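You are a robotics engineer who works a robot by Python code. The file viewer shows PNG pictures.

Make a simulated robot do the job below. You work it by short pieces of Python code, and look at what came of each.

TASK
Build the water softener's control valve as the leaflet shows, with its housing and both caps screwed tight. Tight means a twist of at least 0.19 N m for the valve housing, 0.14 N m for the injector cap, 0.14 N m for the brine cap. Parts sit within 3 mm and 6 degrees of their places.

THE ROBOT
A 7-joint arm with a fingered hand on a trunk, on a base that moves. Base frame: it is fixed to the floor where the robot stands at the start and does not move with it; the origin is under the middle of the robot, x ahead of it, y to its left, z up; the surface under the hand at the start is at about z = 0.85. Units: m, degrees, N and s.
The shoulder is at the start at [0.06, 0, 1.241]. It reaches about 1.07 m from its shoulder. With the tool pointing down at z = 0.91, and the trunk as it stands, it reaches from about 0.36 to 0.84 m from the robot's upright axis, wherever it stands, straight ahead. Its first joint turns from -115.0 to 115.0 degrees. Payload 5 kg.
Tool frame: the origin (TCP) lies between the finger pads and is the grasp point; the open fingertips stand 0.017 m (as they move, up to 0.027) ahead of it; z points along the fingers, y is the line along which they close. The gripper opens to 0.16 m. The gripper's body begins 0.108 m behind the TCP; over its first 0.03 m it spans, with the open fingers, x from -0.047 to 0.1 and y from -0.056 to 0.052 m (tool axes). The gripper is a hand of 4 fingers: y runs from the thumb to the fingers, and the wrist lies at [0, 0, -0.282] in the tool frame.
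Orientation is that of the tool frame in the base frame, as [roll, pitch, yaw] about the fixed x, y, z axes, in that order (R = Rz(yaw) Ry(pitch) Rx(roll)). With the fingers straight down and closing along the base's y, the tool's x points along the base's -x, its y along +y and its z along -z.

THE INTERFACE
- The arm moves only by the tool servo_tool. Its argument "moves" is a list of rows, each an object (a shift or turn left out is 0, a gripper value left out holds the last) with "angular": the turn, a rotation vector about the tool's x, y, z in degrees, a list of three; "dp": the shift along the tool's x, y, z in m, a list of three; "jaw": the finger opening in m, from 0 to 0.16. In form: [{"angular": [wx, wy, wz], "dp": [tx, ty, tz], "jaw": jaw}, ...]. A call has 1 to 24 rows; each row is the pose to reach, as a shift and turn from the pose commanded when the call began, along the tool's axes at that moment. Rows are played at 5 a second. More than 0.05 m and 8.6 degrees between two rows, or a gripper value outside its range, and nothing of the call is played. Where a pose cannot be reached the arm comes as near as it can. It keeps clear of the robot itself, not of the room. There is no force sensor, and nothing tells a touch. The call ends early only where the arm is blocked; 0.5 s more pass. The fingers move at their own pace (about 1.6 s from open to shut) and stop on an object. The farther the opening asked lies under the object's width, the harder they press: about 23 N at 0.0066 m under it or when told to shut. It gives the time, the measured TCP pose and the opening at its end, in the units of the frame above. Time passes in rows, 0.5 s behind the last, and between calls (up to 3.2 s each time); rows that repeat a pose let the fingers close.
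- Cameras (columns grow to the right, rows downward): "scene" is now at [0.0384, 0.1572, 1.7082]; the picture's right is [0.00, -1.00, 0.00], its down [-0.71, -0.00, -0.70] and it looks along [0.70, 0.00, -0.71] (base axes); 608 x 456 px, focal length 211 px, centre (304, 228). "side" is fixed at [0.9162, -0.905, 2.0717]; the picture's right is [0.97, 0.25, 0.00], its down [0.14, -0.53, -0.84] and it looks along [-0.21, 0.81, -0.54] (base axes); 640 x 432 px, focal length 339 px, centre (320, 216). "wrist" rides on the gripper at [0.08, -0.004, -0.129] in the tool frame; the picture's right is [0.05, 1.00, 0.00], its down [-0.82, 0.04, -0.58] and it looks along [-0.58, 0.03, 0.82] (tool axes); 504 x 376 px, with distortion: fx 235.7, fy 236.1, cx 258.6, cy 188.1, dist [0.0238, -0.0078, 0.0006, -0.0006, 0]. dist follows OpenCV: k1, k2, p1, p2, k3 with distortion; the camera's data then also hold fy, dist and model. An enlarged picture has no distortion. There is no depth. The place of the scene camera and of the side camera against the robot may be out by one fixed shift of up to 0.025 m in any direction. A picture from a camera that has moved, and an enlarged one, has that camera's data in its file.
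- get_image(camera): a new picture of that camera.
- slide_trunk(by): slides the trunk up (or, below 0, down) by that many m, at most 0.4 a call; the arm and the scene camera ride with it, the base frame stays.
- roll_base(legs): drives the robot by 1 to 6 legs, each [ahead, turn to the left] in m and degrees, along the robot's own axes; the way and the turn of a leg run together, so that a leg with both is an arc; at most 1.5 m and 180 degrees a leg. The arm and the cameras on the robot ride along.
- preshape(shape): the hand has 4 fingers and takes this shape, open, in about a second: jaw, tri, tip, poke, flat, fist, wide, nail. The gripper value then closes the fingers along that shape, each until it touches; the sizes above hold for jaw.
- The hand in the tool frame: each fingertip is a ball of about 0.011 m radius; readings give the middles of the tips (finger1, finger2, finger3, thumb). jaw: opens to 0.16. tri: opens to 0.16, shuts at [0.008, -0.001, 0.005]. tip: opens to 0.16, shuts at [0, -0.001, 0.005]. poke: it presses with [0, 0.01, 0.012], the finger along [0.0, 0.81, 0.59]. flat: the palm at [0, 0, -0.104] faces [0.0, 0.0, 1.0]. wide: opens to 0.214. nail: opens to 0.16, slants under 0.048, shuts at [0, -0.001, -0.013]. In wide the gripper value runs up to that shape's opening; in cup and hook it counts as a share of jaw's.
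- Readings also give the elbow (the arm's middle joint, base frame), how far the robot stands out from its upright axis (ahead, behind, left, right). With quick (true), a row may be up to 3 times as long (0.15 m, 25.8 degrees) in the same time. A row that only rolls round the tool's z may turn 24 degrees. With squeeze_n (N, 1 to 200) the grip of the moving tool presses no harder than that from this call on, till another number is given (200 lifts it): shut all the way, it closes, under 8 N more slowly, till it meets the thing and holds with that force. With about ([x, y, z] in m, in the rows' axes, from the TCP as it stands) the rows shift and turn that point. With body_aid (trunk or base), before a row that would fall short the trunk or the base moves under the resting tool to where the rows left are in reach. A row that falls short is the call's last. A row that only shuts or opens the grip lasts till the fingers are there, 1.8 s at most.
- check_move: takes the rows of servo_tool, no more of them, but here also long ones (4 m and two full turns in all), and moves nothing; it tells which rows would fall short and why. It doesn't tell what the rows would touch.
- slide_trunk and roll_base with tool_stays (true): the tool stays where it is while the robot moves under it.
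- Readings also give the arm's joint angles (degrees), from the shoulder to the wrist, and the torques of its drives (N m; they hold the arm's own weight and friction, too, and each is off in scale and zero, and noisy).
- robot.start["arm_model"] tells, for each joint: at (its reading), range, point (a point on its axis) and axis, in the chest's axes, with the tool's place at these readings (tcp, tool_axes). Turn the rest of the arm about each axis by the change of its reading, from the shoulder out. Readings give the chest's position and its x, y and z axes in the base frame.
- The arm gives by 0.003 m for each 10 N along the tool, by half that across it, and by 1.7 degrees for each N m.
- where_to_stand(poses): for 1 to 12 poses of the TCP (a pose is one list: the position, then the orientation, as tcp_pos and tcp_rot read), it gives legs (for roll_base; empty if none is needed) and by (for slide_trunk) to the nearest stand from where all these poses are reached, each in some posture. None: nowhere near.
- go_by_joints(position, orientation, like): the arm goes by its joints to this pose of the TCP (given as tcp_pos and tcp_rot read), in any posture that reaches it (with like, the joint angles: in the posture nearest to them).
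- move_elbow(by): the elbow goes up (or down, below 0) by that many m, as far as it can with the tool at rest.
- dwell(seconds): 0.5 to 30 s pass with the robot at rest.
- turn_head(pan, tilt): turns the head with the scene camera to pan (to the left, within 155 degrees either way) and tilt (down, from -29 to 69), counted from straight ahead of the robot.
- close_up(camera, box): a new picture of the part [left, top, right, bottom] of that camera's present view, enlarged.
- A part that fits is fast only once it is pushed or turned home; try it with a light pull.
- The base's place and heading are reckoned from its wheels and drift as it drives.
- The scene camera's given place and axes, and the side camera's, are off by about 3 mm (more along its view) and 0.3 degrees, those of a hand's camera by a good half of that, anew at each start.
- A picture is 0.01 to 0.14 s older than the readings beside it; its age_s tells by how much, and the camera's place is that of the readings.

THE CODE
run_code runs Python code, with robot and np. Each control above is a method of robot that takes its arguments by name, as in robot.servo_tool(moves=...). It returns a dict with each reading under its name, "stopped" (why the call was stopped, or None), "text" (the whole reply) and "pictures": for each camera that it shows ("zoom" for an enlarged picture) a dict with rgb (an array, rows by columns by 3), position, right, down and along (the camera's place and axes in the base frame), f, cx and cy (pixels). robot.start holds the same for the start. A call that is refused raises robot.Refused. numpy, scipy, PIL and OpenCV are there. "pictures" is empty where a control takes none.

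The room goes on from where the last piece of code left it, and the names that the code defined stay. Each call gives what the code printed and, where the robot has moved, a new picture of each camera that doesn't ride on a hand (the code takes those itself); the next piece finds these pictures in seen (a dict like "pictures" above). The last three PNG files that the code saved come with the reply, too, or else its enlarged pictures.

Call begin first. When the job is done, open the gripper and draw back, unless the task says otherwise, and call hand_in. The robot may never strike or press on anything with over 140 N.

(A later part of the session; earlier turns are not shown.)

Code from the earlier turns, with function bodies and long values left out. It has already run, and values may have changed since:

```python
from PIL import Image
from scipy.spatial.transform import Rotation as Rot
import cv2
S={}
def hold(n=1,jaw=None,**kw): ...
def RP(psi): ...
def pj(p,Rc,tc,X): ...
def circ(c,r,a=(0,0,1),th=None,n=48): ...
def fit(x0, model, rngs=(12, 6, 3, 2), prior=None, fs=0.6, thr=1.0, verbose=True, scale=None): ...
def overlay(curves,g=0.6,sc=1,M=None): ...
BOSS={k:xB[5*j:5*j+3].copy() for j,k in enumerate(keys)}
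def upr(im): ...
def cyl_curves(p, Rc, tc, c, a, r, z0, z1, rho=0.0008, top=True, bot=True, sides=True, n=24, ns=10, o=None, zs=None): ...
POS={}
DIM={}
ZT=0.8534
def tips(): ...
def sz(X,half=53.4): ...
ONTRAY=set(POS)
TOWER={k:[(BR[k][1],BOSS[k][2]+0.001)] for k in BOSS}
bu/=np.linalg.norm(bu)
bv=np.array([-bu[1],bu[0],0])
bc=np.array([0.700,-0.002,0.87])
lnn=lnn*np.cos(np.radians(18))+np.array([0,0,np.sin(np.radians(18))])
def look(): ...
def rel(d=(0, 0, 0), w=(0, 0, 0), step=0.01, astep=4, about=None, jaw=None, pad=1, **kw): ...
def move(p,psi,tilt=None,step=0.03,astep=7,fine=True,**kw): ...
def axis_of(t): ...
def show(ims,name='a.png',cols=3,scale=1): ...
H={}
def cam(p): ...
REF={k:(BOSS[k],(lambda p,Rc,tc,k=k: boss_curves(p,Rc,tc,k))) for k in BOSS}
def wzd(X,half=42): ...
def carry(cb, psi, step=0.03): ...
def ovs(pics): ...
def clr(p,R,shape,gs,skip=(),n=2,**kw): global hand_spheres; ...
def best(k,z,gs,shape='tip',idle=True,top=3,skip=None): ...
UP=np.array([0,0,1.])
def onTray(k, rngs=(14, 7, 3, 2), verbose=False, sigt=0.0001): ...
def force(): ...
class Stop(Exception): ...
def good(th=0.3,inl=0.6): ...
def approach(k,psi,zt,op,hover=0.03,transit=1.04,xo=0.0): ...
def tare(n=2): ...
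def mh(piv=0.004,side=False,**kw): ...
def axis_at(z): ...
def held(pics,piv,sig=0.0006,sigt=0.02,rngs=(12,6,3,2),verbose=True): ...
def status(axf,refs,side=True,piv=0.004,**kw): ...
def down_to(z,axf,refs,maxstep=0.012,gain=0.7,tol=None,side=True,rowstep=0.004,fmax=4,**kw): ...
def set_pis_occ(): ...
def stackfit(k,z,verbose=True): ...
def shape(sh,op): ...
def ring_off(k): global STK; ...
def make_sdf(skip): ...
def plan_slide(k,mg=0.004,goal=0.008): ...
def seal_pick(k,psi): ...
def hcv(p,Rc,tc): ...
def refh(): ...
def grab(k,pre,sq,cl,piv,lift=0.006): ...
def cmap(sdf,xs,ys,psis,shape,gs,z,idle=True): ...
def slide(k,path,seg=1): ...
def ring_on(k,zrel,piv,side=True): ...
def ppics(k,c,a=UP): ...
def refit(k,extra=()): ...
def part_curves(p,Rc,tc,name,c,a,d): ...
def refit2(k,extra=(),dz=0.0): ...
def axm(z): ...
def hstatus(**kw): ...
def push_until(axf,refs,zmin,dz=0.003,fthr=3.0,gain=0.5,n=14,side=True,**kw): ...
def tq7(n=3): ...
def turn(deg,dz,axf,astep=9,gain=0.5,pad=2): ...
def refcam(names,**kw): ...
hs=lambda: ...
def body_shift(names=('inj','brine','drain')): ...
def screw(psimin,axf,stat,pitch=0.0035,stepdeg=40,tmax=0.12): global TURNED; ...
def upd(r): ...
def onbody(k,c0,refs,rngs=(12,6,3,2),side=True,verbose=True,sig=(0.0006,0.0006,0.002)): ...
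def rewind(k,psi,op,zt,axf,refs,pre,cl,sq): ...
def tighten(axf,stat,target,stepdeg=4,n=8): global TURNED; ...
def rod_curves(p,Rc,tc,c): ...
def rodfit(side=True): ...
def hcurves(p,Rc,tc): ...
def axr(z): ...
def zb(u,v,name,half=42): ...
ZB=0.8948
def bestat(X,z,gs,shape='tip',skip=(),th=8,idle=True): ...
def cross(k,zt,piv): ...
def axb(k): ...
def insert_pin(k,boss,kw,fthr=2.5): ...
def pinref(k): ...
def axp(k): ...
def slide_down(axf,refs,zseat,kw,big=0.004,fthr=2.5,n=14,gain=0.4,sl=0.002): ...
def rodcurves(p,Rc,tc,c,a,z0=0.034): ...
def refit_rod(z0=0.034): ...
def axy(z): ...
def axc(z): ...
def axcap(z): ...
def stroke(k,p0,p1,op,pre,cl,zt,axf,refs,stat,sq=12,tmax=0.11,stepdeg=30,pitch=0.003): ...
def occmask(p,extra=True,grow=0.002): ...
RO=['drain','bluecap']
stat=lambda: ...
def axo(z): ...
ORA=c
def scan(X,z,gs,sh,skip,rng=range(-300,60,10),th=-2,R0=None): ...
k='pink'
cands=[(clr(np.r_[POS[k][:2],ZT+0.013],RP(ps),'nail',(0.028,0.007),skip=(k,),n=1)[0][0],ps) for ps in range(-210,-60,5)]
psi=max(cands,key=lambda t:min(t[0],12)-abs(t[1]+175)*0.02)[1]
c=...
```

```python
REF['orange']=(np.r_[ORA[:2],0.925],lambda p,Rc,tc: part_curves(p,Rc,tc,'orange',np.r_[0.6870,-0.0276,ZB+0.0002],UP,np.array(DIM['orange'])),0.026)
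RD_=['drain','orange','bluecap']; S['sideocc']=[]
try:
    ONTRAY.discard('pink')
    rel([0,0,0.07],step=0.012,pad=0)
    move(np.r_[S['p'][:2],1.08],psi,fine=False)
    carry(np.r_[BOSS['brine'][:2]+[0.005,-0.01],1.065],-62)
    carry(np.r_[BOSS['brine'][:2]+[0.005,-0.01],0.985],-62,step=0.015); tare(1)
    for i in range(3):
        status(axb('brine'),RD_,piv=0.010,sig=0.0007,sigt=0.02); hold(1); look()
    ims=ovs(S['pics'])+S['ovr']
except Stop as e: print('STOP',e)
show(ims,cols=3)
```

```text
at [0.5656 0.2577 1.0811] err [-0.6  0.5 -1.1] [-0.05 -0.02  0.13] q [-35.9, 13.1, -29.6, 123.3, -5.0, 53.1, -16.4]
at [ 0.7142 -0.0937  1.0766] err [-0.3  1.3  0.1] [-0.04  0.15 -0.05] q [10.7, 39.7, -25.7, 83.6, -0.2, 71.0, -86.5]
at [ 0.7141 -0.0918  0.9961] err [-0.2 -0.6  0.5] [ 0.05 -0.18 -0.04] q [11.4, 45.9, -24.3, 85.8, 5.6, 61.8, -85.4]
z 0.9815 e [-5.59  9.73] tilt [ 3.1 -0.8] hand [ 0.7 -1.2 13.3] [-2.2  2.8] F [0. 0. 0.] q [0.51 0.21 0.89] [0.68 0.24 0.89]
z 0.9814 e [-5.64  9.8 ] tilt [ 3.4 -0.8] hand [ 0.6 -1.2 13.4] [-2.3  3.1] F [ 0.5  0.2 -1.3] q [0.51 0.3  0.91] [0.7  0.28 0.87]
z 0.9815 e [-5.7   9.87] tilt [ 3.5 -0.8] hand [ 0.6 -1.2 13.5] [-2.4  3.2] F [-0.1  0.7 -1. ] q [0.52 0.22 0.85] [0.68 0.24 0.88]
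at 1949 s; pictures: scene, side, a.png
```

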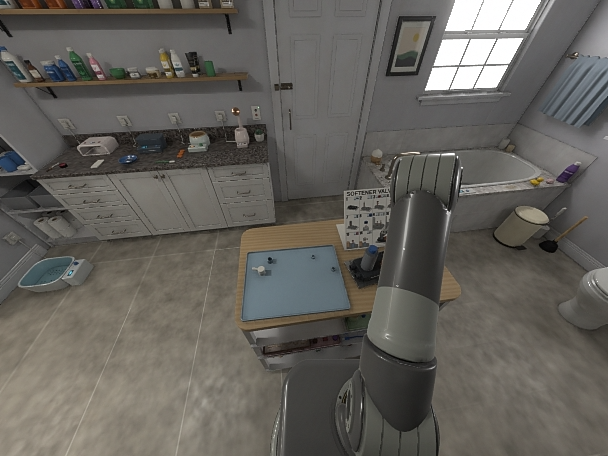

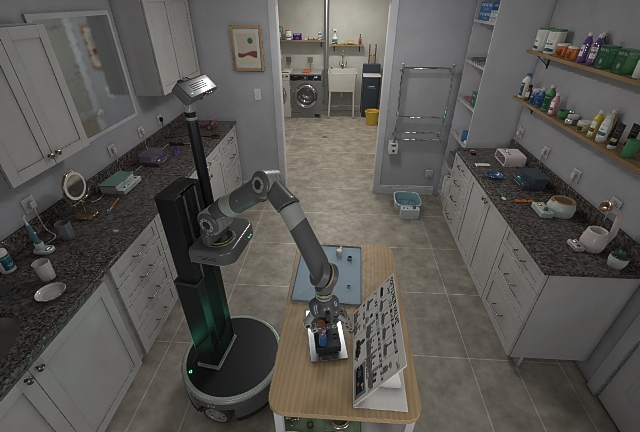

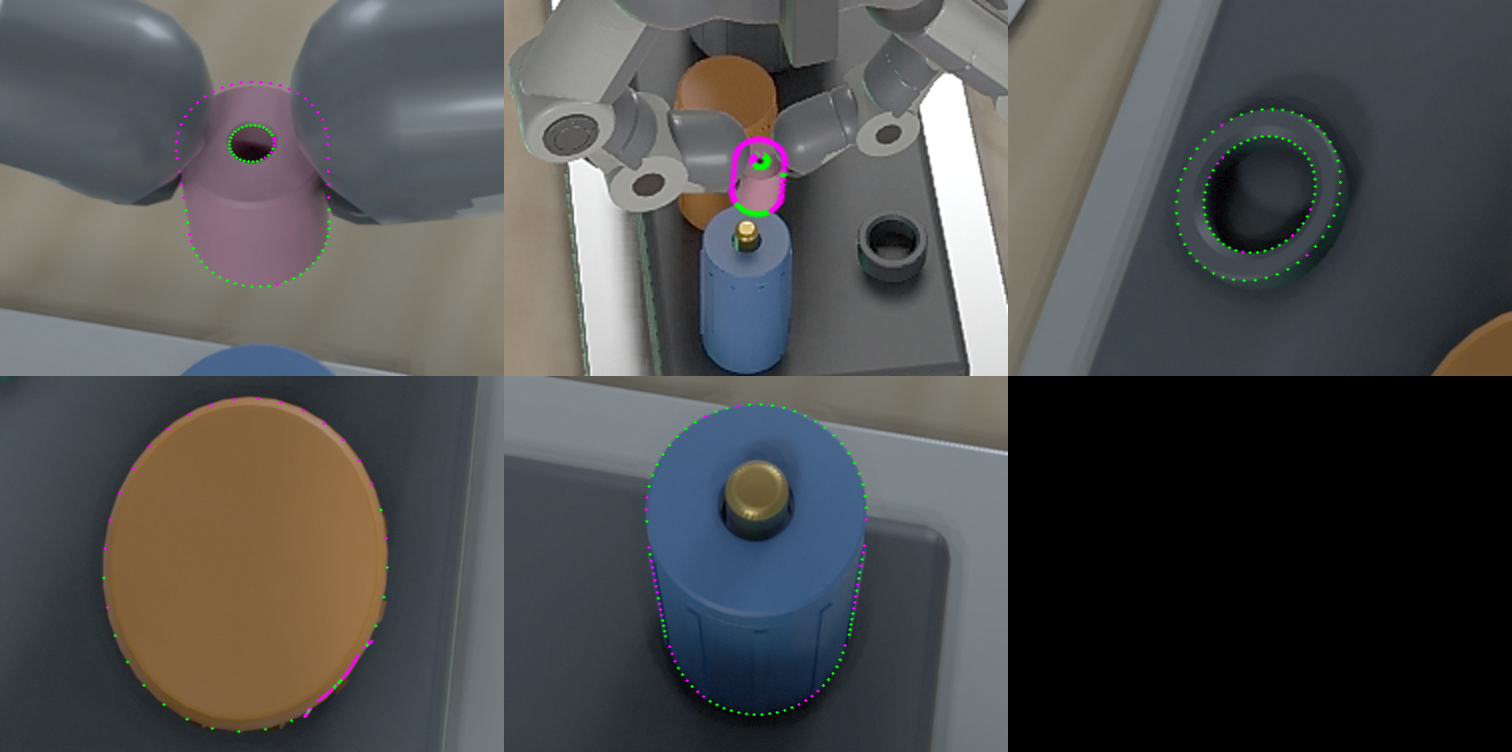

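```python
kk=dict(piv=0.012,sig=0.0002,sigt=0.02,side=False)
try:
    rel([0,0,0.075],step=0.015,pad=0)
    carry(np.r_[BOSS['drain'][:2]+[-0.01,-0.02],1.06],-130)
    carry(np.r_[BOSS['drain'][:2],1.05],-174)
    c,a=mh(0.012,sig=0.0002,sigt=0.04); good(0.15,0.55)
    carry(np.r_[BOSS['drain'][:2],0.975],-174,step=0.012); tare(2)
    status(axb('drain'),RD_,**kk)
    for z in (0.96,0.94,0.92,0.908): print(z,clr(np.r_[S['p'][:2],z],S['R'],'nail',(0.007,0.022),skip=('drain',),n=4))
    down_to(0.940,axb('drain'),RD_,maxstep=0.018,**kk)
except Stop as e: print('STOP',e)
show(ovs(S['pics'])+S['ovr']+[S['w']['rgb'],sz(np.r_[BOSS['drain'][:2],0.96],70)['rgb'][28:404,68:572]],cols=3)
```

```text
at [ 0.7393 -0.0554  1.0726] err [-0.8 -1.4  0.9] [-0.25 -0.14  0.03] q [-6.3, 45.3, -44.5, 83.6, 10.8, 72.6, -21.1]
at [ 0.7493 -0.0387  1.0646] err [-1.1  1.7 -1. ] [-0.17  0.2  -0.19] q [-12.5, 53.3, -55.4, 80.0, 17.3, 81.6, 16.7]
pink c [ 0.7496 -0.0382  1.051 ] tilt [-0.52  0.72] dr -0.00 q [0.47 0.28 0.84] sd [0.11 0.05 0.17] [0.34 0.32]
   hand c [ 0.85 -1.2  13.53] a [-2.61  2.32] gap 0.0061 f2 [ 0.      0.0144 -0.0108] th [-0.0005 -0.0175 -0.0142] idle [0.1008 0.1002]
at [ 0.7475 -0.0358  0.9873] err [ 0.6 -1.4  1.3] [0.11 0.17 0.25] q [-10.9, 58.5, -51.6, 81.9, 24.0, 73.8, 18.0]
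z 0.9742 e [-0.07 -1.79] tilt [-0.4  0.9] hand [ 0.8 -1.1 13.4] [-2.8  1.5] F [-0.1 -0.1  0.1] q [0.51 0.36 0.77] [0.48 0.28 0.88]
0.96 [(23, 'Tmain', 'th1'), (30, 'Tbrine', 'f3in'), (37, 'Tinj', 'th0'), (38, 'leaf', 'cam')]
0.94 [(20, 'Tmain', 'th2'), (22, 'Tbrine', 'f20'), (30, 'Tinj', 'th0'), (32, 'leaf', 'cam')]
0.92 [(18, 'Tbrine', 'f21'), (20, 'Tmain', 'th2'), (24, 'body', 'th0'), (25, 'leaf', 'cam')]
0.908 [(12, 'body', 'th0'), (16, 'Tbrine', 'f3in'), (20, 'Tmain', 'th2'), (22, 'leaf', 'cam')]
z 0.9560 e [0.53 0.41] tilt [0.2 0.2] hand [ 1.  -1.1 13.4] [-2.8  1.7] F [ 0.2 -0.3 -0.9] q [0.52 0.54 0.8 ] [0.47 0.31 0.9 ]
z 0.9407 e [ 0.65 -1.19] tilt [0.1 0.1] hand [ 1.  -1.1 13.4] [-2.8  1.9] F [ 0.6 -0.3 -1.3] q [0.53 0.41 0.84] [0.48 0.31 0.95]
at 1960 s; pictures: scene, side, a.png
```

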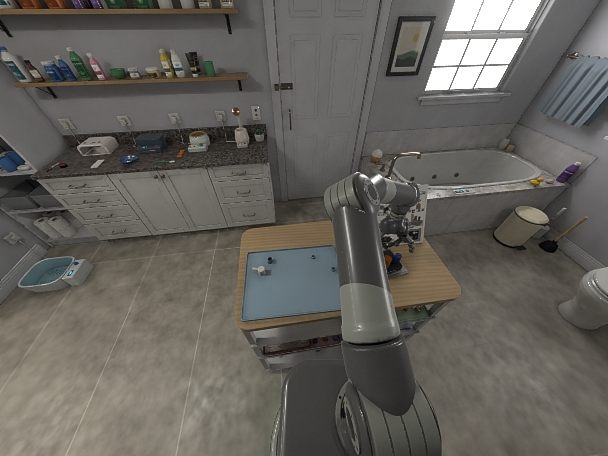

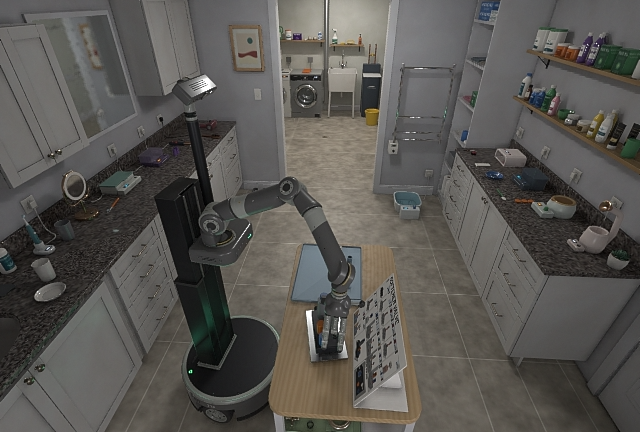

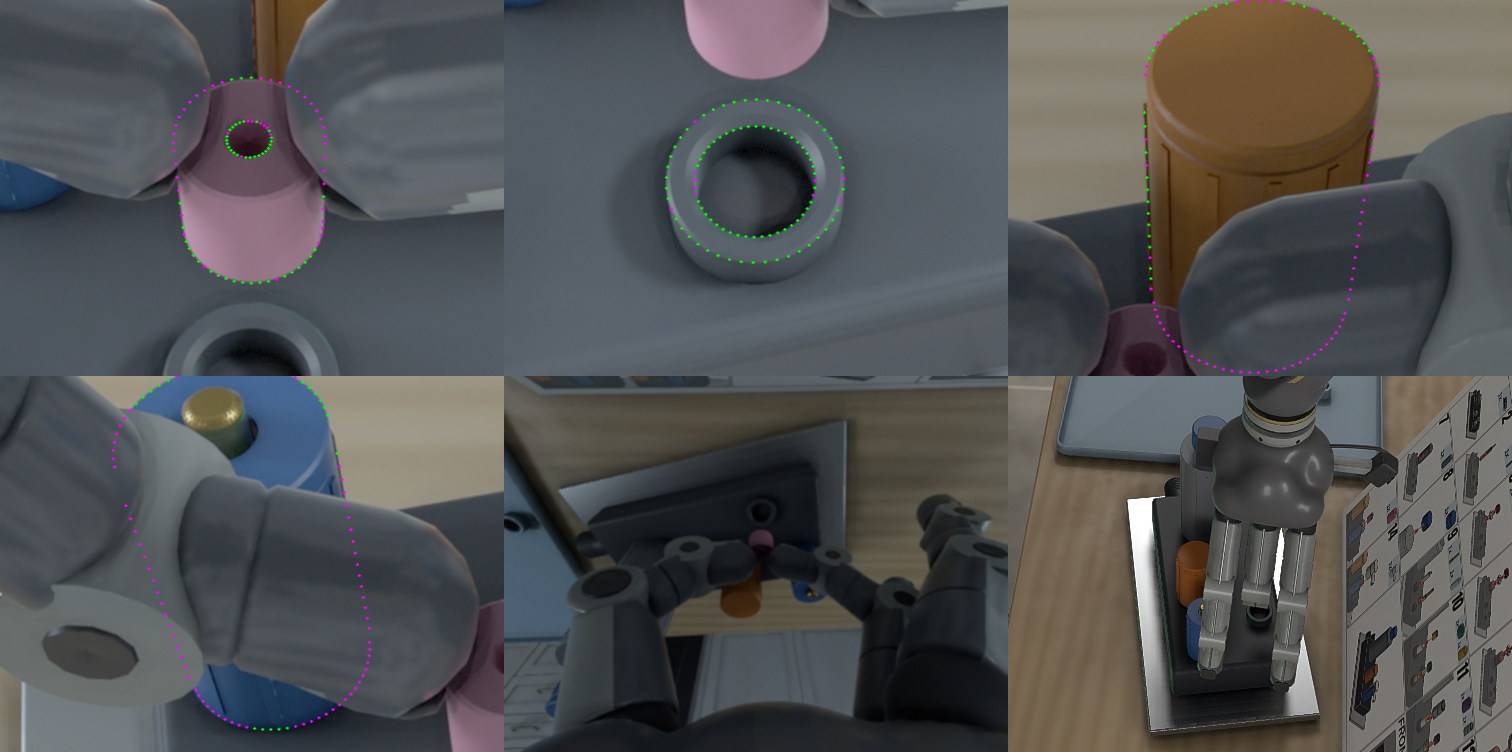

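```python
ims=[]
try:
    down_to(0.9150,axb('drain'),RD_,maxstep=0.013,**kk)
    down_to(0.9055,axb('drain'),RD_,maxstep=0.006,tol=0.0005,gain=0.55,**kk); ims+=ovs(S['pics'])
    tare(3)
    print(slide_down(axb('drain'),RD_,ZB,kk,big=0.002,fthr=2.5,n=12,sl=0.0012,gain=0.35))
except Stop as e: print('STOP',e)
show(ims+ovs(S['pics'])+S['ovr'][:1]+[S['w']['rgb']],cols=2)
```

```text
z 0.9272 e [-0.12  0.46] tilt [0. 0.] hand [ 1.  -1.2 13.4] [-2.9  2. ] F [-0.1 -0.6 -1.8] q [0.54 0.5  0.78] [0.41 0.31 0.92]
z 0.9155 e [0.02 0.27] tilt [-0.6  0.1] hand [ 1.2 -1.1 13.3] [-3.5  1.8] F [ 0.2 -0.2 -1.2] q [0.59 0.47 0.78] [0.38 0.28 0.93]
z 0.9095 e [-0.17  0.24] tilt [-0.6  0.2] hand [ 1.3 -1.1 13.3] [-3.6  1.8] F [ 0.7 -0.3 -2.2] q [0.55 0.38 0.83] [0.39 0.35 0.87]
z 0.9062 e [-0.33  0.08] tilt [-0.9  0.2] hand [ 1.4 -1.1 13.3] [-3.8  1.8] F [ 1.4 -0.3 -1.4] q [0.62 0.44 0.76] [0.36 0.36 0.89]
z 0.9039 e [-0.6  -0.05] tilt [-1.1  0.1] hand [ 1.4 -1.2 13.3] [-4.   1.8] F [-0.3  0.1  0.4] q [0.61 0.56 0.74] [0.27 0.39 0.79]
z 0.9021 e [0.69 0.39] tilt [-0.6  0. ] hand [ 1.3 -1.2 13.2] [-3.6  1.9] F [ 1.3 -0.1  0.2] q [0.55 0.35 0.75] [0.32 0.57 0.73]
z 0.8995 e [-0.   -0.25] tilt [-1.2  0.3] hand [ 1.4 -1.1 13.2] [-4.2  1.5] F [-0.3  0.3  0.9] q [0.48 0.58 0.82] [0.28 0.41 0.76]
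z 0.8976 e [-0.02 -0.02] tilt [-0.2  0.1] hand [ 1.2 -1.2 13.1] [-3.2  1.9] F [-0.1  0.4  1.3] q [0.34 0.44 0.97] [0.31 0.51 0.76]
z 0.8963 e [0.08 0.  ] tilt [0.  0.1] hand [ 1.2 -1.2 13.1] [-3.   1.9] F [-0.4 -0.1 -0.5] q [0.39 0.43 0.86] [0.27 0.46 0.83]
z 0.8948 e [ 0.92 -0.02] tilt [1.6 0.1] hand [ 0.7 -1.3 13. ] [-1.4  2. ] F [-0.2 -0.   0.5] q [0.41 0.22 0.95] [0.24 0.56 0.81]
z 0.8947 e [ 1.31 -0.04] tilt [ 2.9 -0.2] hand [ 0.3 -1.3 12.9] [-0.2  2.4] F [-0.3  0.1  1.6] q [0.37 0.23 0.94] [0.21 0.4  0.83]
z 0.8948 e [0.9  0.07] tilt [ 2.7 -0.1] hand [ 0.1 -1.4 12.8] [-0.2  2.4] F [0.1 0.2 3.8] q [0.38 0.25 0.92] [0.26 0.45 0.82]
force
at 1972 s; pictures: scene, side, a.png
```

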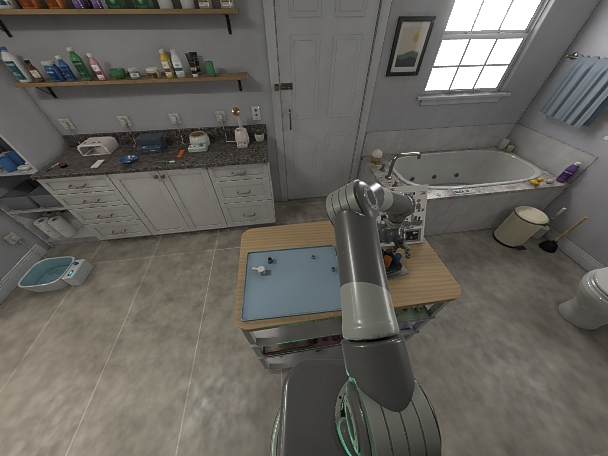

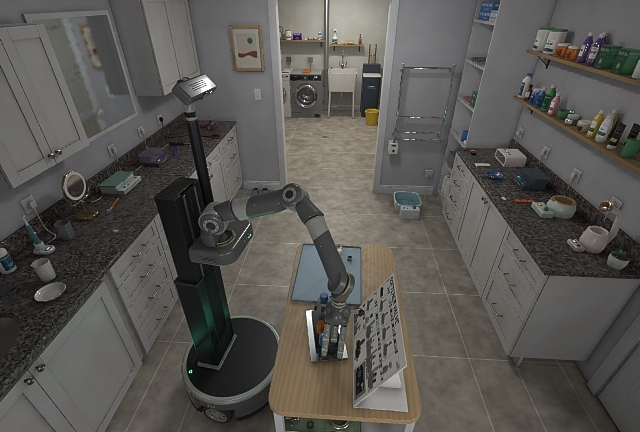

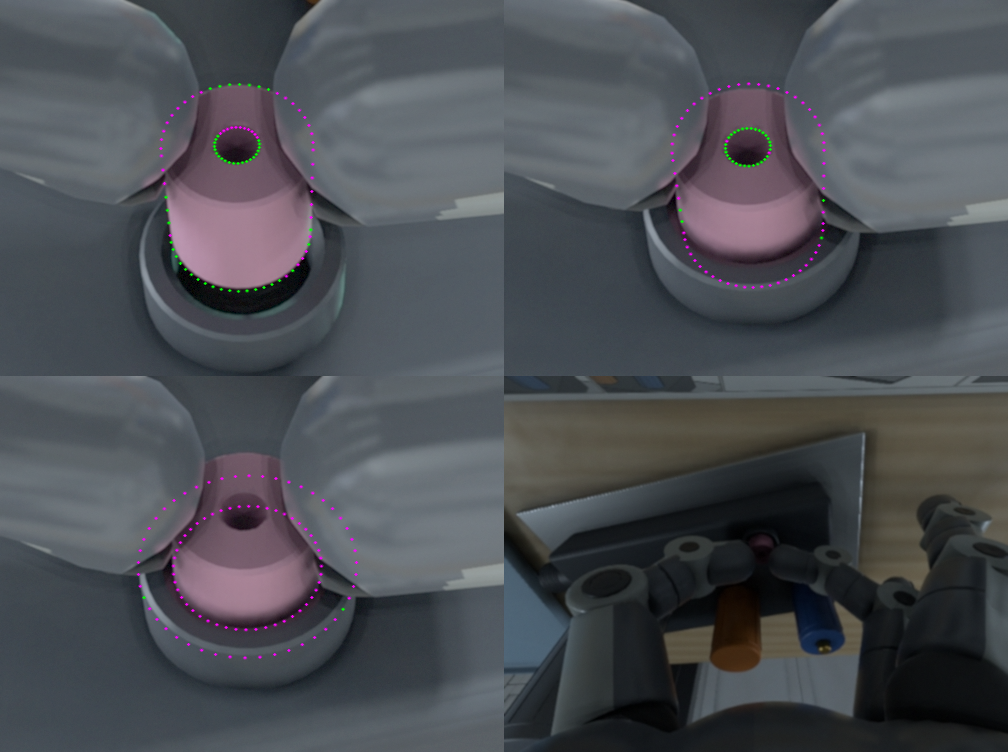

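```python
rel([0,0,0.0008],pad=1)
hold(4,jaw=0.023,squeeze_n=200); H.clear(); look(); print(tips(),np.round(force(),1))
rel([0,0,0.035],step=0.005,pad=2)
c,a=onbody('pink',np.r_[BOSS['drain'][:2],ZB],RD_,rngs=(6,4,2),side=False,sig=(0.0002,0.0002,0.002)); PNK=c; ims=ovs(S['pics'])
TOWER['drain']=[(0.012,0.9024),(0.008,0.9125)]
rel([0,0,0.125],step=0.015,pad=1)
move(np.r_[0.66,0.10,1.09],-90,fine=False)
move(np.r_[0.66,0.25,1.07],0,fine=False)
show(ims+[S['w']['rgb']],cols=2)
```

```text
gap 0.0228 f2 [ 0.      0.022  -0.0112] th [ 0.0001 -0.0248 -0.0139] idle [0.1234 0.1249] [-0.3 -0.1  0.7]
pink c [ 0.7482 -0.0365  0.8951] tilt [-0.4   0.11] dr -0.02 q [0.54 0.25 0.92] sd [0.19 0.09 0.37] [0.44 0.32]
at [0.6611 0.099  1.0898] err [-1.1  1.   0.2] [ 0.02 -0.11 -0.05] q [-19.5, 26.7, -37.5, 105.9, 2.6, 63.4, -42.1]
at [0.6571 0.2516 1.0698] err [ 2.9 -1.6  0.2] [-0.18  0.17 -0.07] q [-18.5, 24.0, -15.0, 107.8, -7.0, 57.1, -104.0]
at 1985 s; pictures: scene, side, a.png
```

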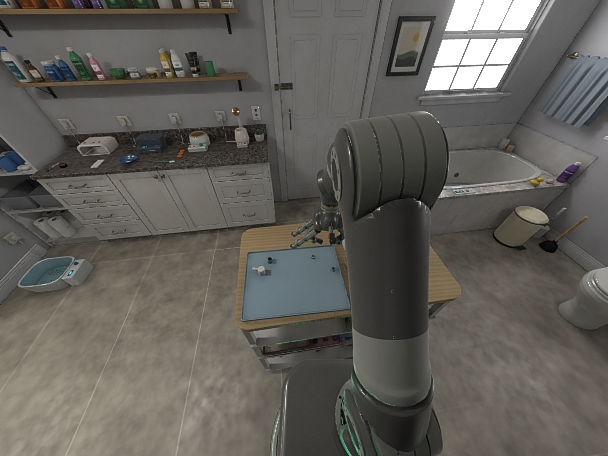

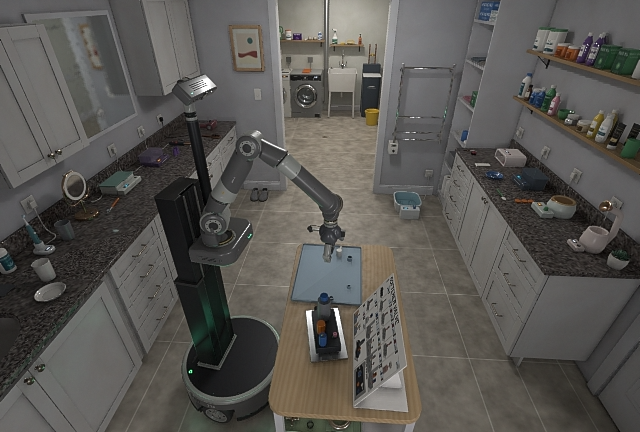

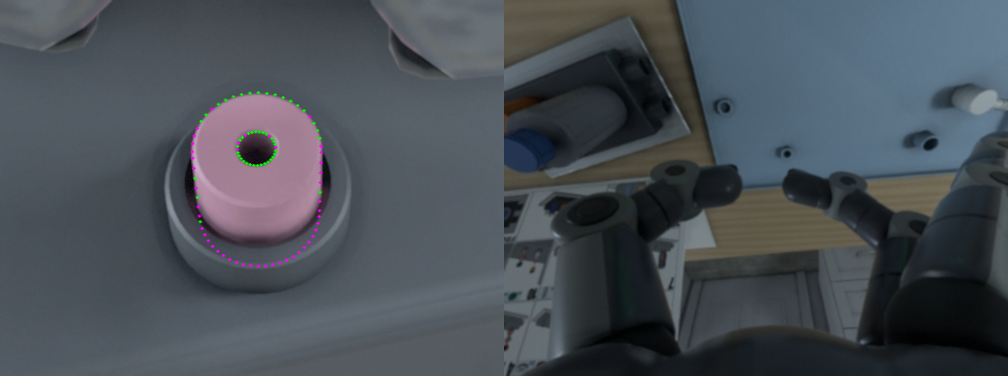

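```python
shape('tip',0.11); hold(3)
move(np.r_[0.70,-0.09,1.07],8,fine=False)
w=S['w']
tl=np.array([0.841-0.796,-0.12-0.137,0]); tl/=np.linalg.norm(tl); ul=np.cross(lnn,tl); ul*=np.sign(ul[2]); O=np.array([0.796,0.1371,0.852])
def rect(p,s0,s1,h0,h1,res=0.0002):
    Rc,tc=cam(p); ss,hh=np.meshgrid(np.arange(s0,s1,res),np.arange(h1,h0,-res)); P=O+ss[...,None]*tl+hh[...,None]*ul
    uv=pj(p,Rc,tc,P.reshape(-1,3)).reshape(ss.shape+(2,)).astype(np.float32); return cv2.remap(p['rgb'],uv[...,0],uv[...,1],cv2.INTER_CUBIC)
ims=[]
for s,h in ((0.215,0.035),(0.135,0.035)):
    z=wzd(O+s*tl+h*ul,55); ims.append(rect(z,s-0.05,s+0.05,h-0.0376,h+0.0376))
Image.fromarray(np.hstack(ims)).resize((1500,564),Image.BICUBIC).save('a.png'); Image.fromarray(w['rgb']).save('b.png')
```

```text
at [ 0.7006 -0.0908  1.0703] err [-0.6  0.8 -0.3] [ 0.02 -0.12 -0.01] q [16.6, 37.1, -16.5, 86.2, -7.3, 68.6, -150.9]
at 1991 s; pictures: scene, side, a.png, b.png
```

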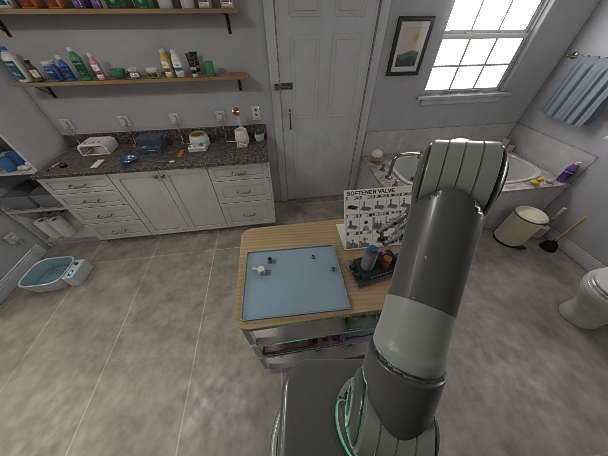

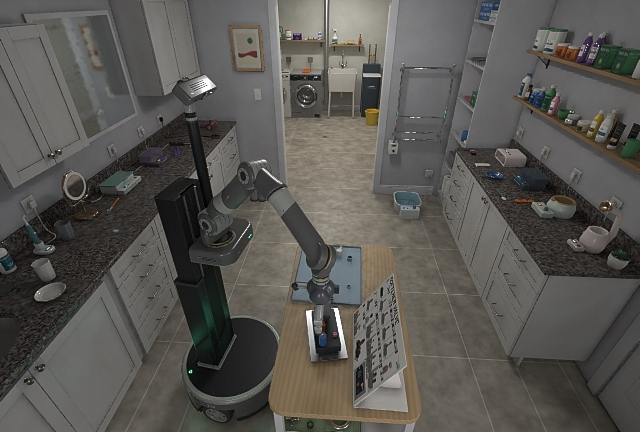

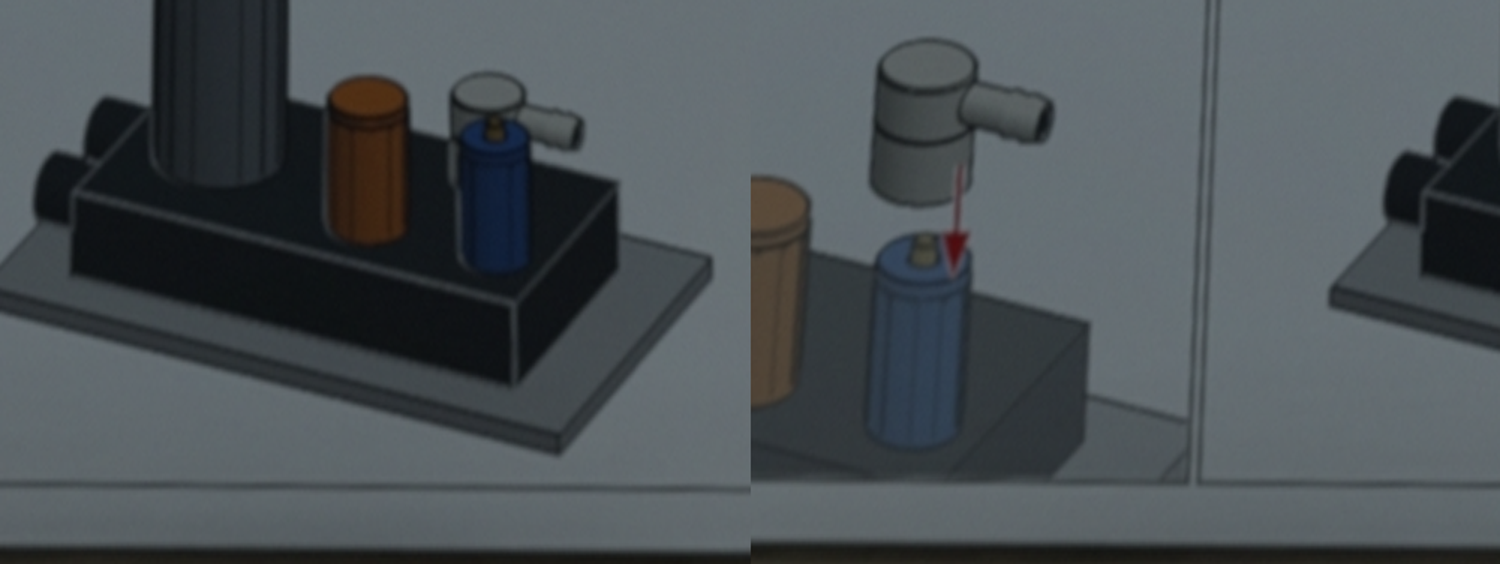

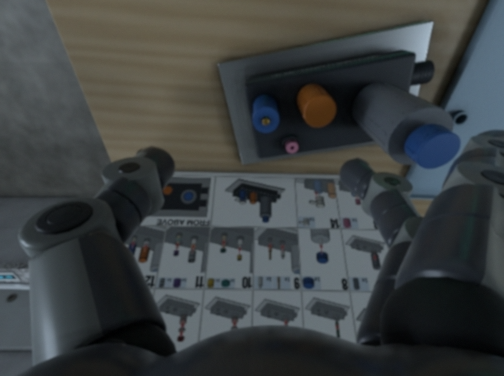

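```python
move(np.r_[0.70,-0.15,1.07],0,fine=False)
z=wzd(O+0.315*tl+0.04*ul,50); A=rect(z,0.262,0.37,0.0,0.085,res=0.00015)
refcam(['orange','bluecap','drain'],verbose=False)
def top(p,z,c,hu,hv,res):
    Rc,tc=cam(p); uu,vv=np.meshgrid(np.arange(-hu,hu,res),np.arange(hv,-hv,-res)); P=np.r_[c[:2],z]+uu[...,None]*bu+vv[...,None]*bv
    uv=pj(p,Rc,tc,P.reshape(-1,3)).reshape(uu.shape+(2,)).astype(np.float32); return cv2.remap(p['rgb'],uv[...,0],uv[...,1],cv2.INTER_CUBIC)
zb=wzd(np.r_[0.715,-0.035,ZB],105); B=top(zb,ZB,bc,0.125,0.075,0.00025)
B=np.clip(255*(B/255.)**0.6,0,255).astype(np.uint8)
for v in (-0.051,0.051): cv2.line(B,(0,int((0.075-v)/0.00025)),(B.shape[1],int((0.075-v)/0.00025)),(255,0,0),1)
Image.fromarray(np.clip(255*(A/255.)**0.7,0,255).astype(np.uint8)).save('a.png'); Image.fromarray(B).save('b.png')
```

```text
at [ 0.7004 -0.1501  1.0716] err [-0.4  0.1 -1.6] [-0.06  0.23 -0.1 ] q [20.6, 41.1, -19.0, 79.7, -5.7, 72.2, -150.2]
at 1992 s; pictures: scene, side, a.png, b.png
```

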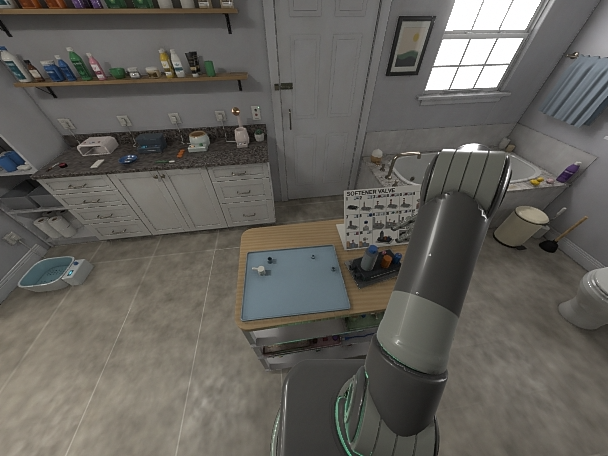

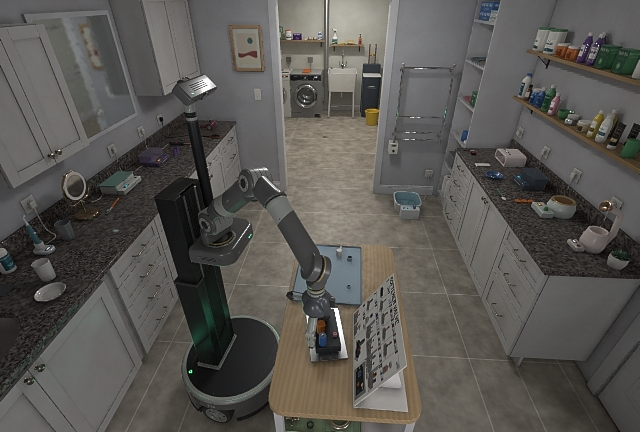

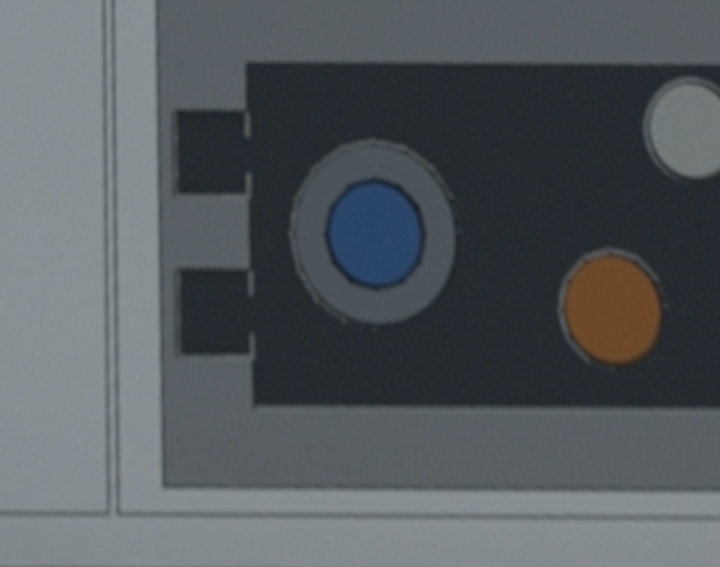

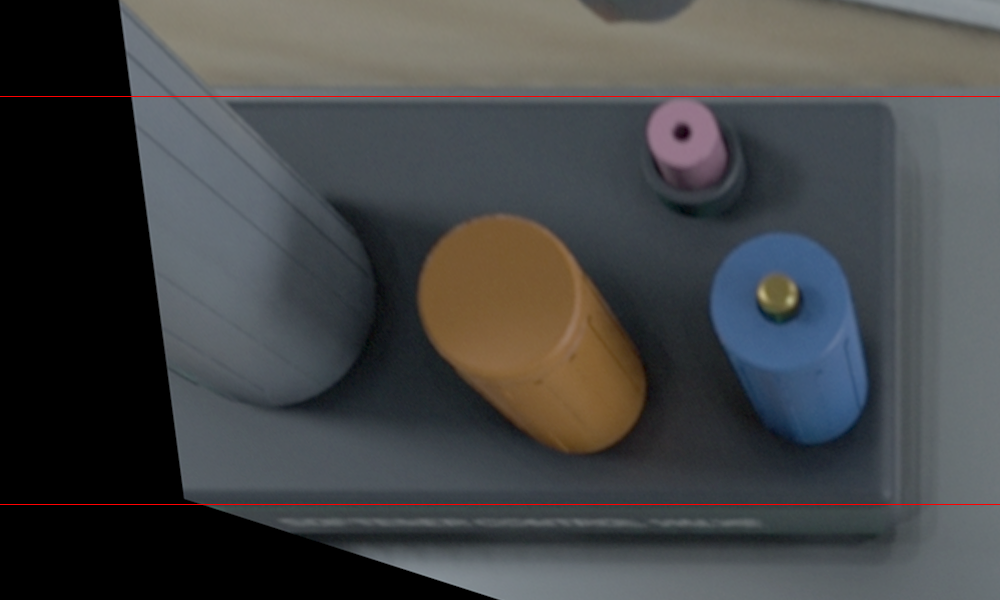

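```python
z=wzd(O+0.36*tl+0.04*ul,50); A=rect(z,0.30,0.41,0.0,0.085,res=0.00015)
Image.fromarray(np.clip(255*(A/255.)**0.7,0,255).astype(np.uint8)).save('b.png')
AZT=-69.3
move(np.r_[0.66,0.25,1.075],0,fine=False); hold(2,jaw=0.085)
move(np.r_[POS['elbow'][:2]+[0,0.012],1.04],2,fine=False)
move(np.r_[POS['elbow'][:2]+[0,0.012],0.925],2,fine=False,step=0.015)
E1=wzd(POS['elbow']+[0,0.012,0.02],62)
c,a,pics=onTray('elbow'); print(c,S['q'])
Image.fromarray(np.hstack([cv2.resize(upr(E1['rgb']),None,fx=1.5,fy=1.5),cv2.resize(ovs(pics)[0],None,fx=1.5,fy=1.5)])).save('a.png')
```

```text
at [0.66   0.2501 1.0731] err [ 0.  -0.1  1.9] [ 0.08 -0.14 -0.04] q [-19.1, 24.2, -15.8, 107.1, -7.3, 58.3, -104.5]
at [0.6514 0.5411 1.0389] err [-2.   1.9  1.1] [-0.06 -0.05  0.46] q [-41.9, 39.6, -11.6, 86.1, -8.4, 64.7, -79.6]
at [0.6517 0.5462 0.9266] err [-2.3 -3.2 -1.6] [-0.09 -0.11 -0.1 ] q [-40.2, 49.7, -8.7, 86.5, -4.1, 51.9, -76.2]
[0.6499 0.5318 0.8536] (0.8125, np.float64(0.2809167073384302), np.float64(0.9230769230769231))
at 2002 s; pictures: scene, side, b.png, a.png
```

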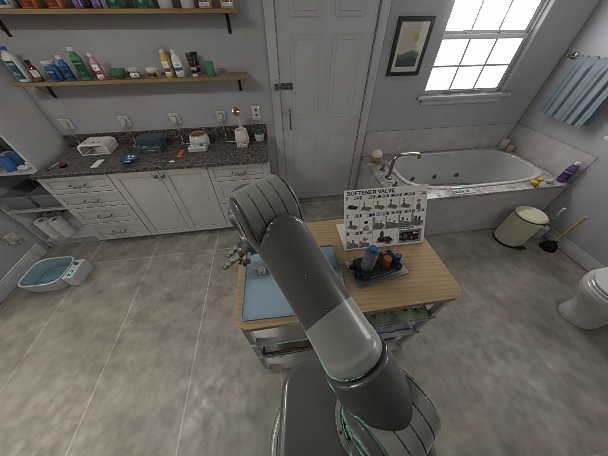

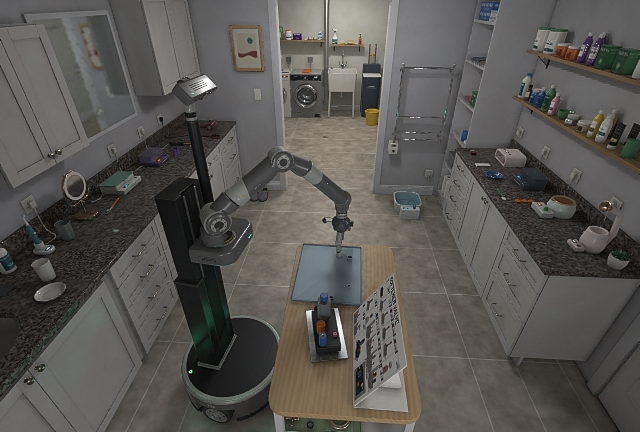

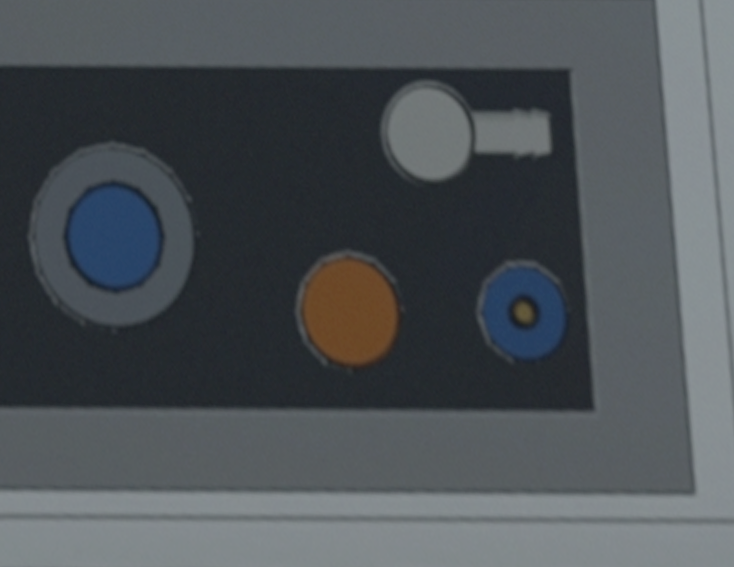

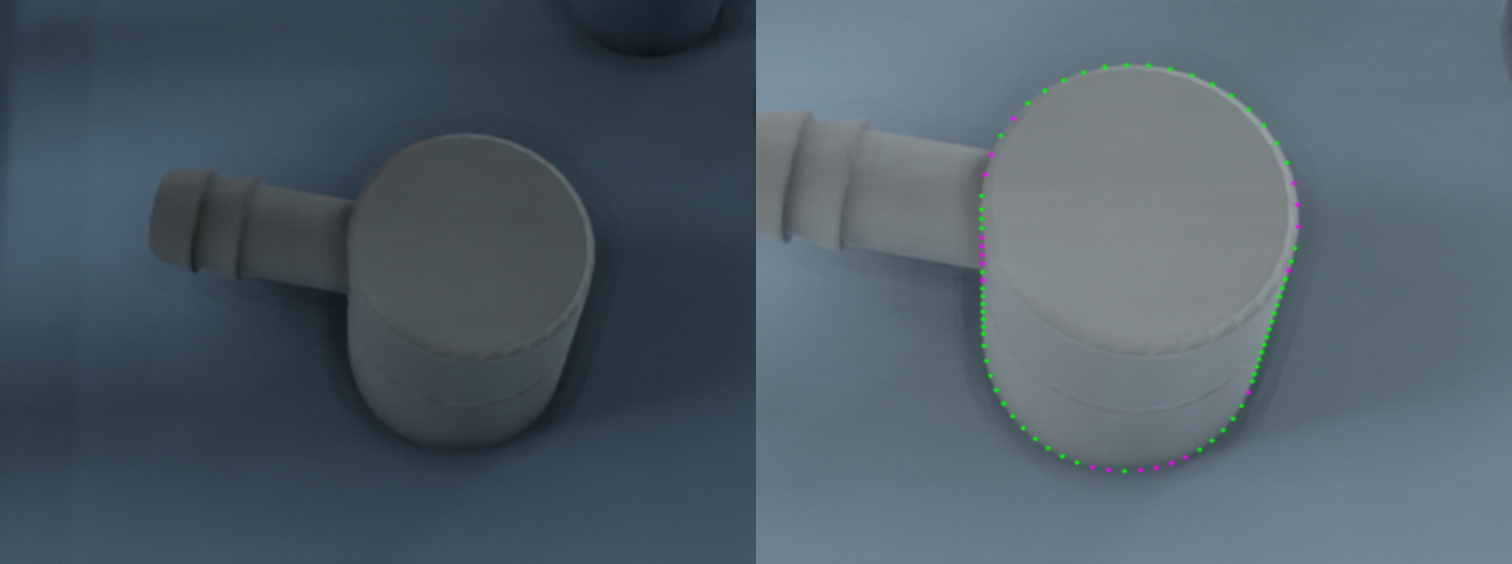

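```python
cE=c.copy(); EV=[E1]
for ps in (-85,-172):
    move(np.r_[cE[:2]+[0.0,0.012],0.93],ps,fine=False); EV.append(wzd(cE+[0,0.012,0.02],62))
def spout(p,Rc,tc,c,a,u,hs,rs,Ls,end=True):
    o=c+a*hs; out=cyl_curves(p,Rc,tc,o,u,rs,0.018,0.026,rho=0.0001,top=False,bot=False,ns=10)
    if end:
        P,T=circ(o+u*Ls,rs-0.0006,u,n=32); v=tc-(o+u*Ls); vh=v-u*(v@u); far=((P-o-u*Ls)@vh)
        out.append((p,Rc,tc,P,T,{'mask':(far<0) if v@u<0.01 and v@u>-1 and False else ((far>0) if v@u<0 else (far<0)),'w':0.7}))
    return out
def hdir(az,a):
    u=np.array([np.cos(az),np.sin(az),0]); u=u-a*(u@a); return u/np.linalg.norm(u)
cams=[cam(p) for p in EV]
def m(x):
    out=[]
    for i,(p,(Rc,tc)) in enumerate(zip(EV,cams)):
        cc=np.r_[cE[:2]+x[4+2*i:6+2*i],ZT]
        out+=part_curves(p,Rc,tc,'elbow',cc,UP,np.array(DIM['elbow']))+spout(p,Rc,tc,cc,UP,hdir(x[0],UP),x[1],x[2],x[3])
    return out
x0=np.r_[np.radians(84),0.027,0.006,0.040,np.zeros(6)]
x=fit(x0,m,rngs=(16,9,4,2),prior=lambda x:(x-x0)/np.r_[0.2,0.003,0.001,0.003,[0.0015]*6],scale=np.r_[1e-2,[1e-3]*9])
print(np.degrees(x[0]),np.round(x[1:]*1000,2),np.round(S['sd'][:4]*[57.3,1e3,1e3,1e3],2))
show([upr(o) for o in overlay(m(x),M=S['M'])],cols=3)
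```

```text
at [0.6481 0.5438 0.9289] err [1.8 0.  1.1] [ 0.23 -0.09 -0.28] q [-55.4, 53.1, -30.9, 87.5, 17.7, 56.9, -6.0]
at [0.6494 0.5443 0.9317] err [ 0.5 -0.4 -1.7] [-0.05 -0.01  0.18] q [-66.9, 61.7, -51.0, 87.3, 35.3, 68.0, 65.9]
fit: n 264 of 396 med|r| 0.3 inl 0.89
84.20709438015476 [27.3   5.97 41.17  0.09 -0.03 -0.08 -0.45 -1.01 -0.99] [0.11 0.12 0.03 0.06]
at 2009 s; pictures: scene, side, a.png
```

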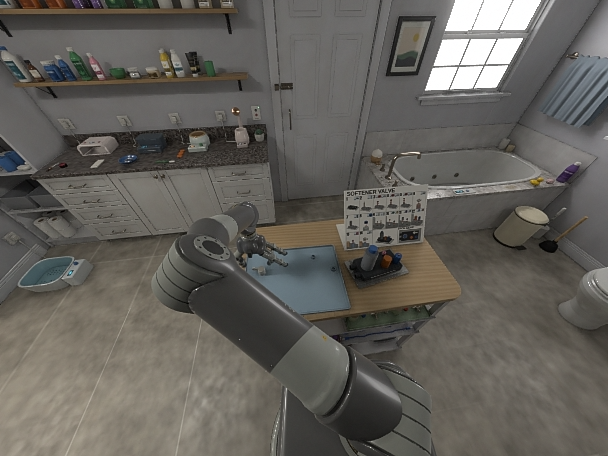

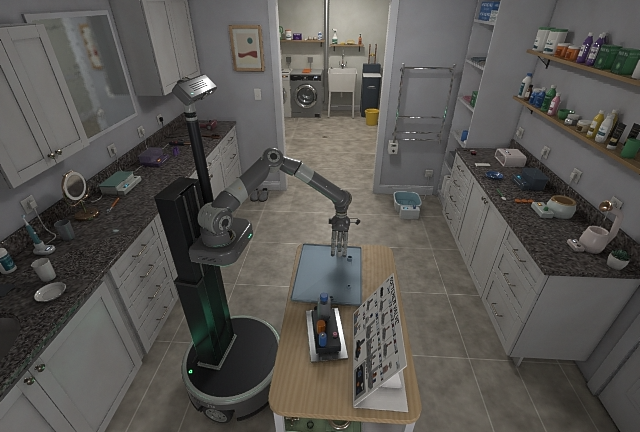

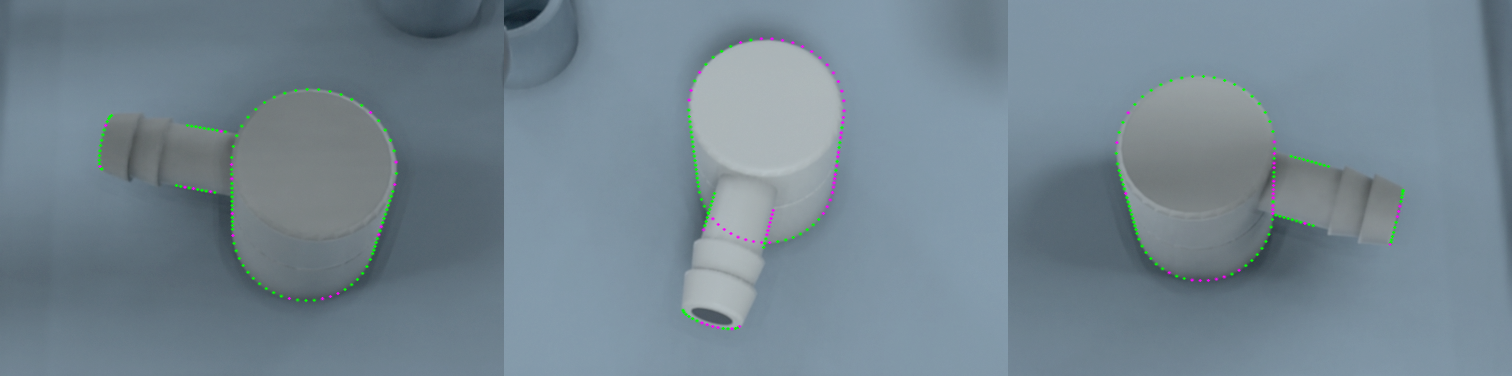

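```python
HS,RS_,LS=0.0273,0.00597,0.0412; AZ=x[0]; OFFE=(LS-0.0155)/2
def elpics(c,u,side=False):
    X=c+u*0.012+[0,0,0.02]; D=np.linalg.norm(X-S['w']['position']); pics=[wzd(X,max(42,236/D*0.038))]
    if side: pics.append(sz(X))
    for p in pics: p['occ']=occmask(p,False,0.0 if p['cam']=='wrist' else 0.002)
    return pics
def elfit(pics,c0,a0,az0,sig=(0.001,0.001,0.0005),sigt=1e-4,sigaz=0.05,rngs=(12,6,3,2),piv=0.027,end=True):
    cams=[cam(p) for p in pics]; x0=np.r_[c0+piv*a0,a0[:2]/a0[2],az0]
    def m(x):
        a=axis_of(x[3:5]); c=x[:3]-piv*a; u=hdir(x[5],a); out=[]
        for p,(Rc,tc) in zip(pics,cams):
            out+=part_curves(p,Rc,tc,'elbow',c,a,np.array(DIM['elbow']))+spout(p,Rc,tc,c,a,u,HS,RS_,LS,end)
        return out
    x=fit(x0,m,rngs=rngs,prior=lambda x:(x-x0)/np.r_[sig,sigt,sigt,sigaz],scale=np.r_[1e-3,1e-3,1e-3,1e-2,1e-2,1e-2],verbose=False)
    S['eov']=[upr(o) for o in overlay(m(x),M=S['M'])]; a=axis_of(x[3:5]); return x[:3]-piv*a,a,x[5]
def RT_(psi):   # hand tilted so that both fingertips stand at one height
    return RP(psi)@Rot.from_rotvec([-1.5,0,0],degrees=True).as_matrix()
for ps in (-5.8,-159.3):
    R=RT_(ps); print(ps,'finger',R@[0,0.036,0.006],'thumb',R@[0,-0.0385,0.004])
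uT=hdir(np.radians(AZT),UP); uE=hdir(AZ,UP)
for z in (1.0,0.97,0.945,0.9276): print(z,clr(np.r_[(BOSS['drain']+uT*OFFE)[:2],z],RT_(-159.3),'tip',(0.052,0.066),skip=('drain',),n=4))
print(clr(np.r_[(cE+uE*OFFE)[:2],ZT+0.0328],RT_(-5.8),'tip',(0.052,0.070),skip=('elbow',),n=3))
```

```text
-5.8 finger [ 0.0037  0.036  -0.0051] thumb [-0.0039 -0.0382 -0.005 ]
-159.3 finger [ 0.0128 -0.0338 -0.0051] thumb [-0.0136  0.0359 -0.005 ]
1.0 [(27, 'Tmain', 'th1'), (47, 'Tinj', 'th0'), (55, 'Tbrine', 'f20'), (58, 'leaf', 'cam')]
0.97 [(16, 'Tmain', 'th1'), (28, 'Tinj', 'th0'), (36, 'Tbrine', 'f20'), (49, 'leaf', 'cam')]
0.945 [(8, 'Tmain', 'th2'), (23, 'Tinj', 'th1'), (32, 'Tbrine', 'f20'), (32, 'body', 'th0')]
0.9276 [(8, 'Tmain', 'th2'), (15, 'body', 'th0'), (21, 'Tinj', 'th1'), (32, 'Tbrine', 'f20')]
[(15, 'rim', 'f20'), (41, 'sockpiston', 'th0'), (185, 'sockbrass', 'th2')]
at 2009 s; pictures: none, as the robot has not moved
```

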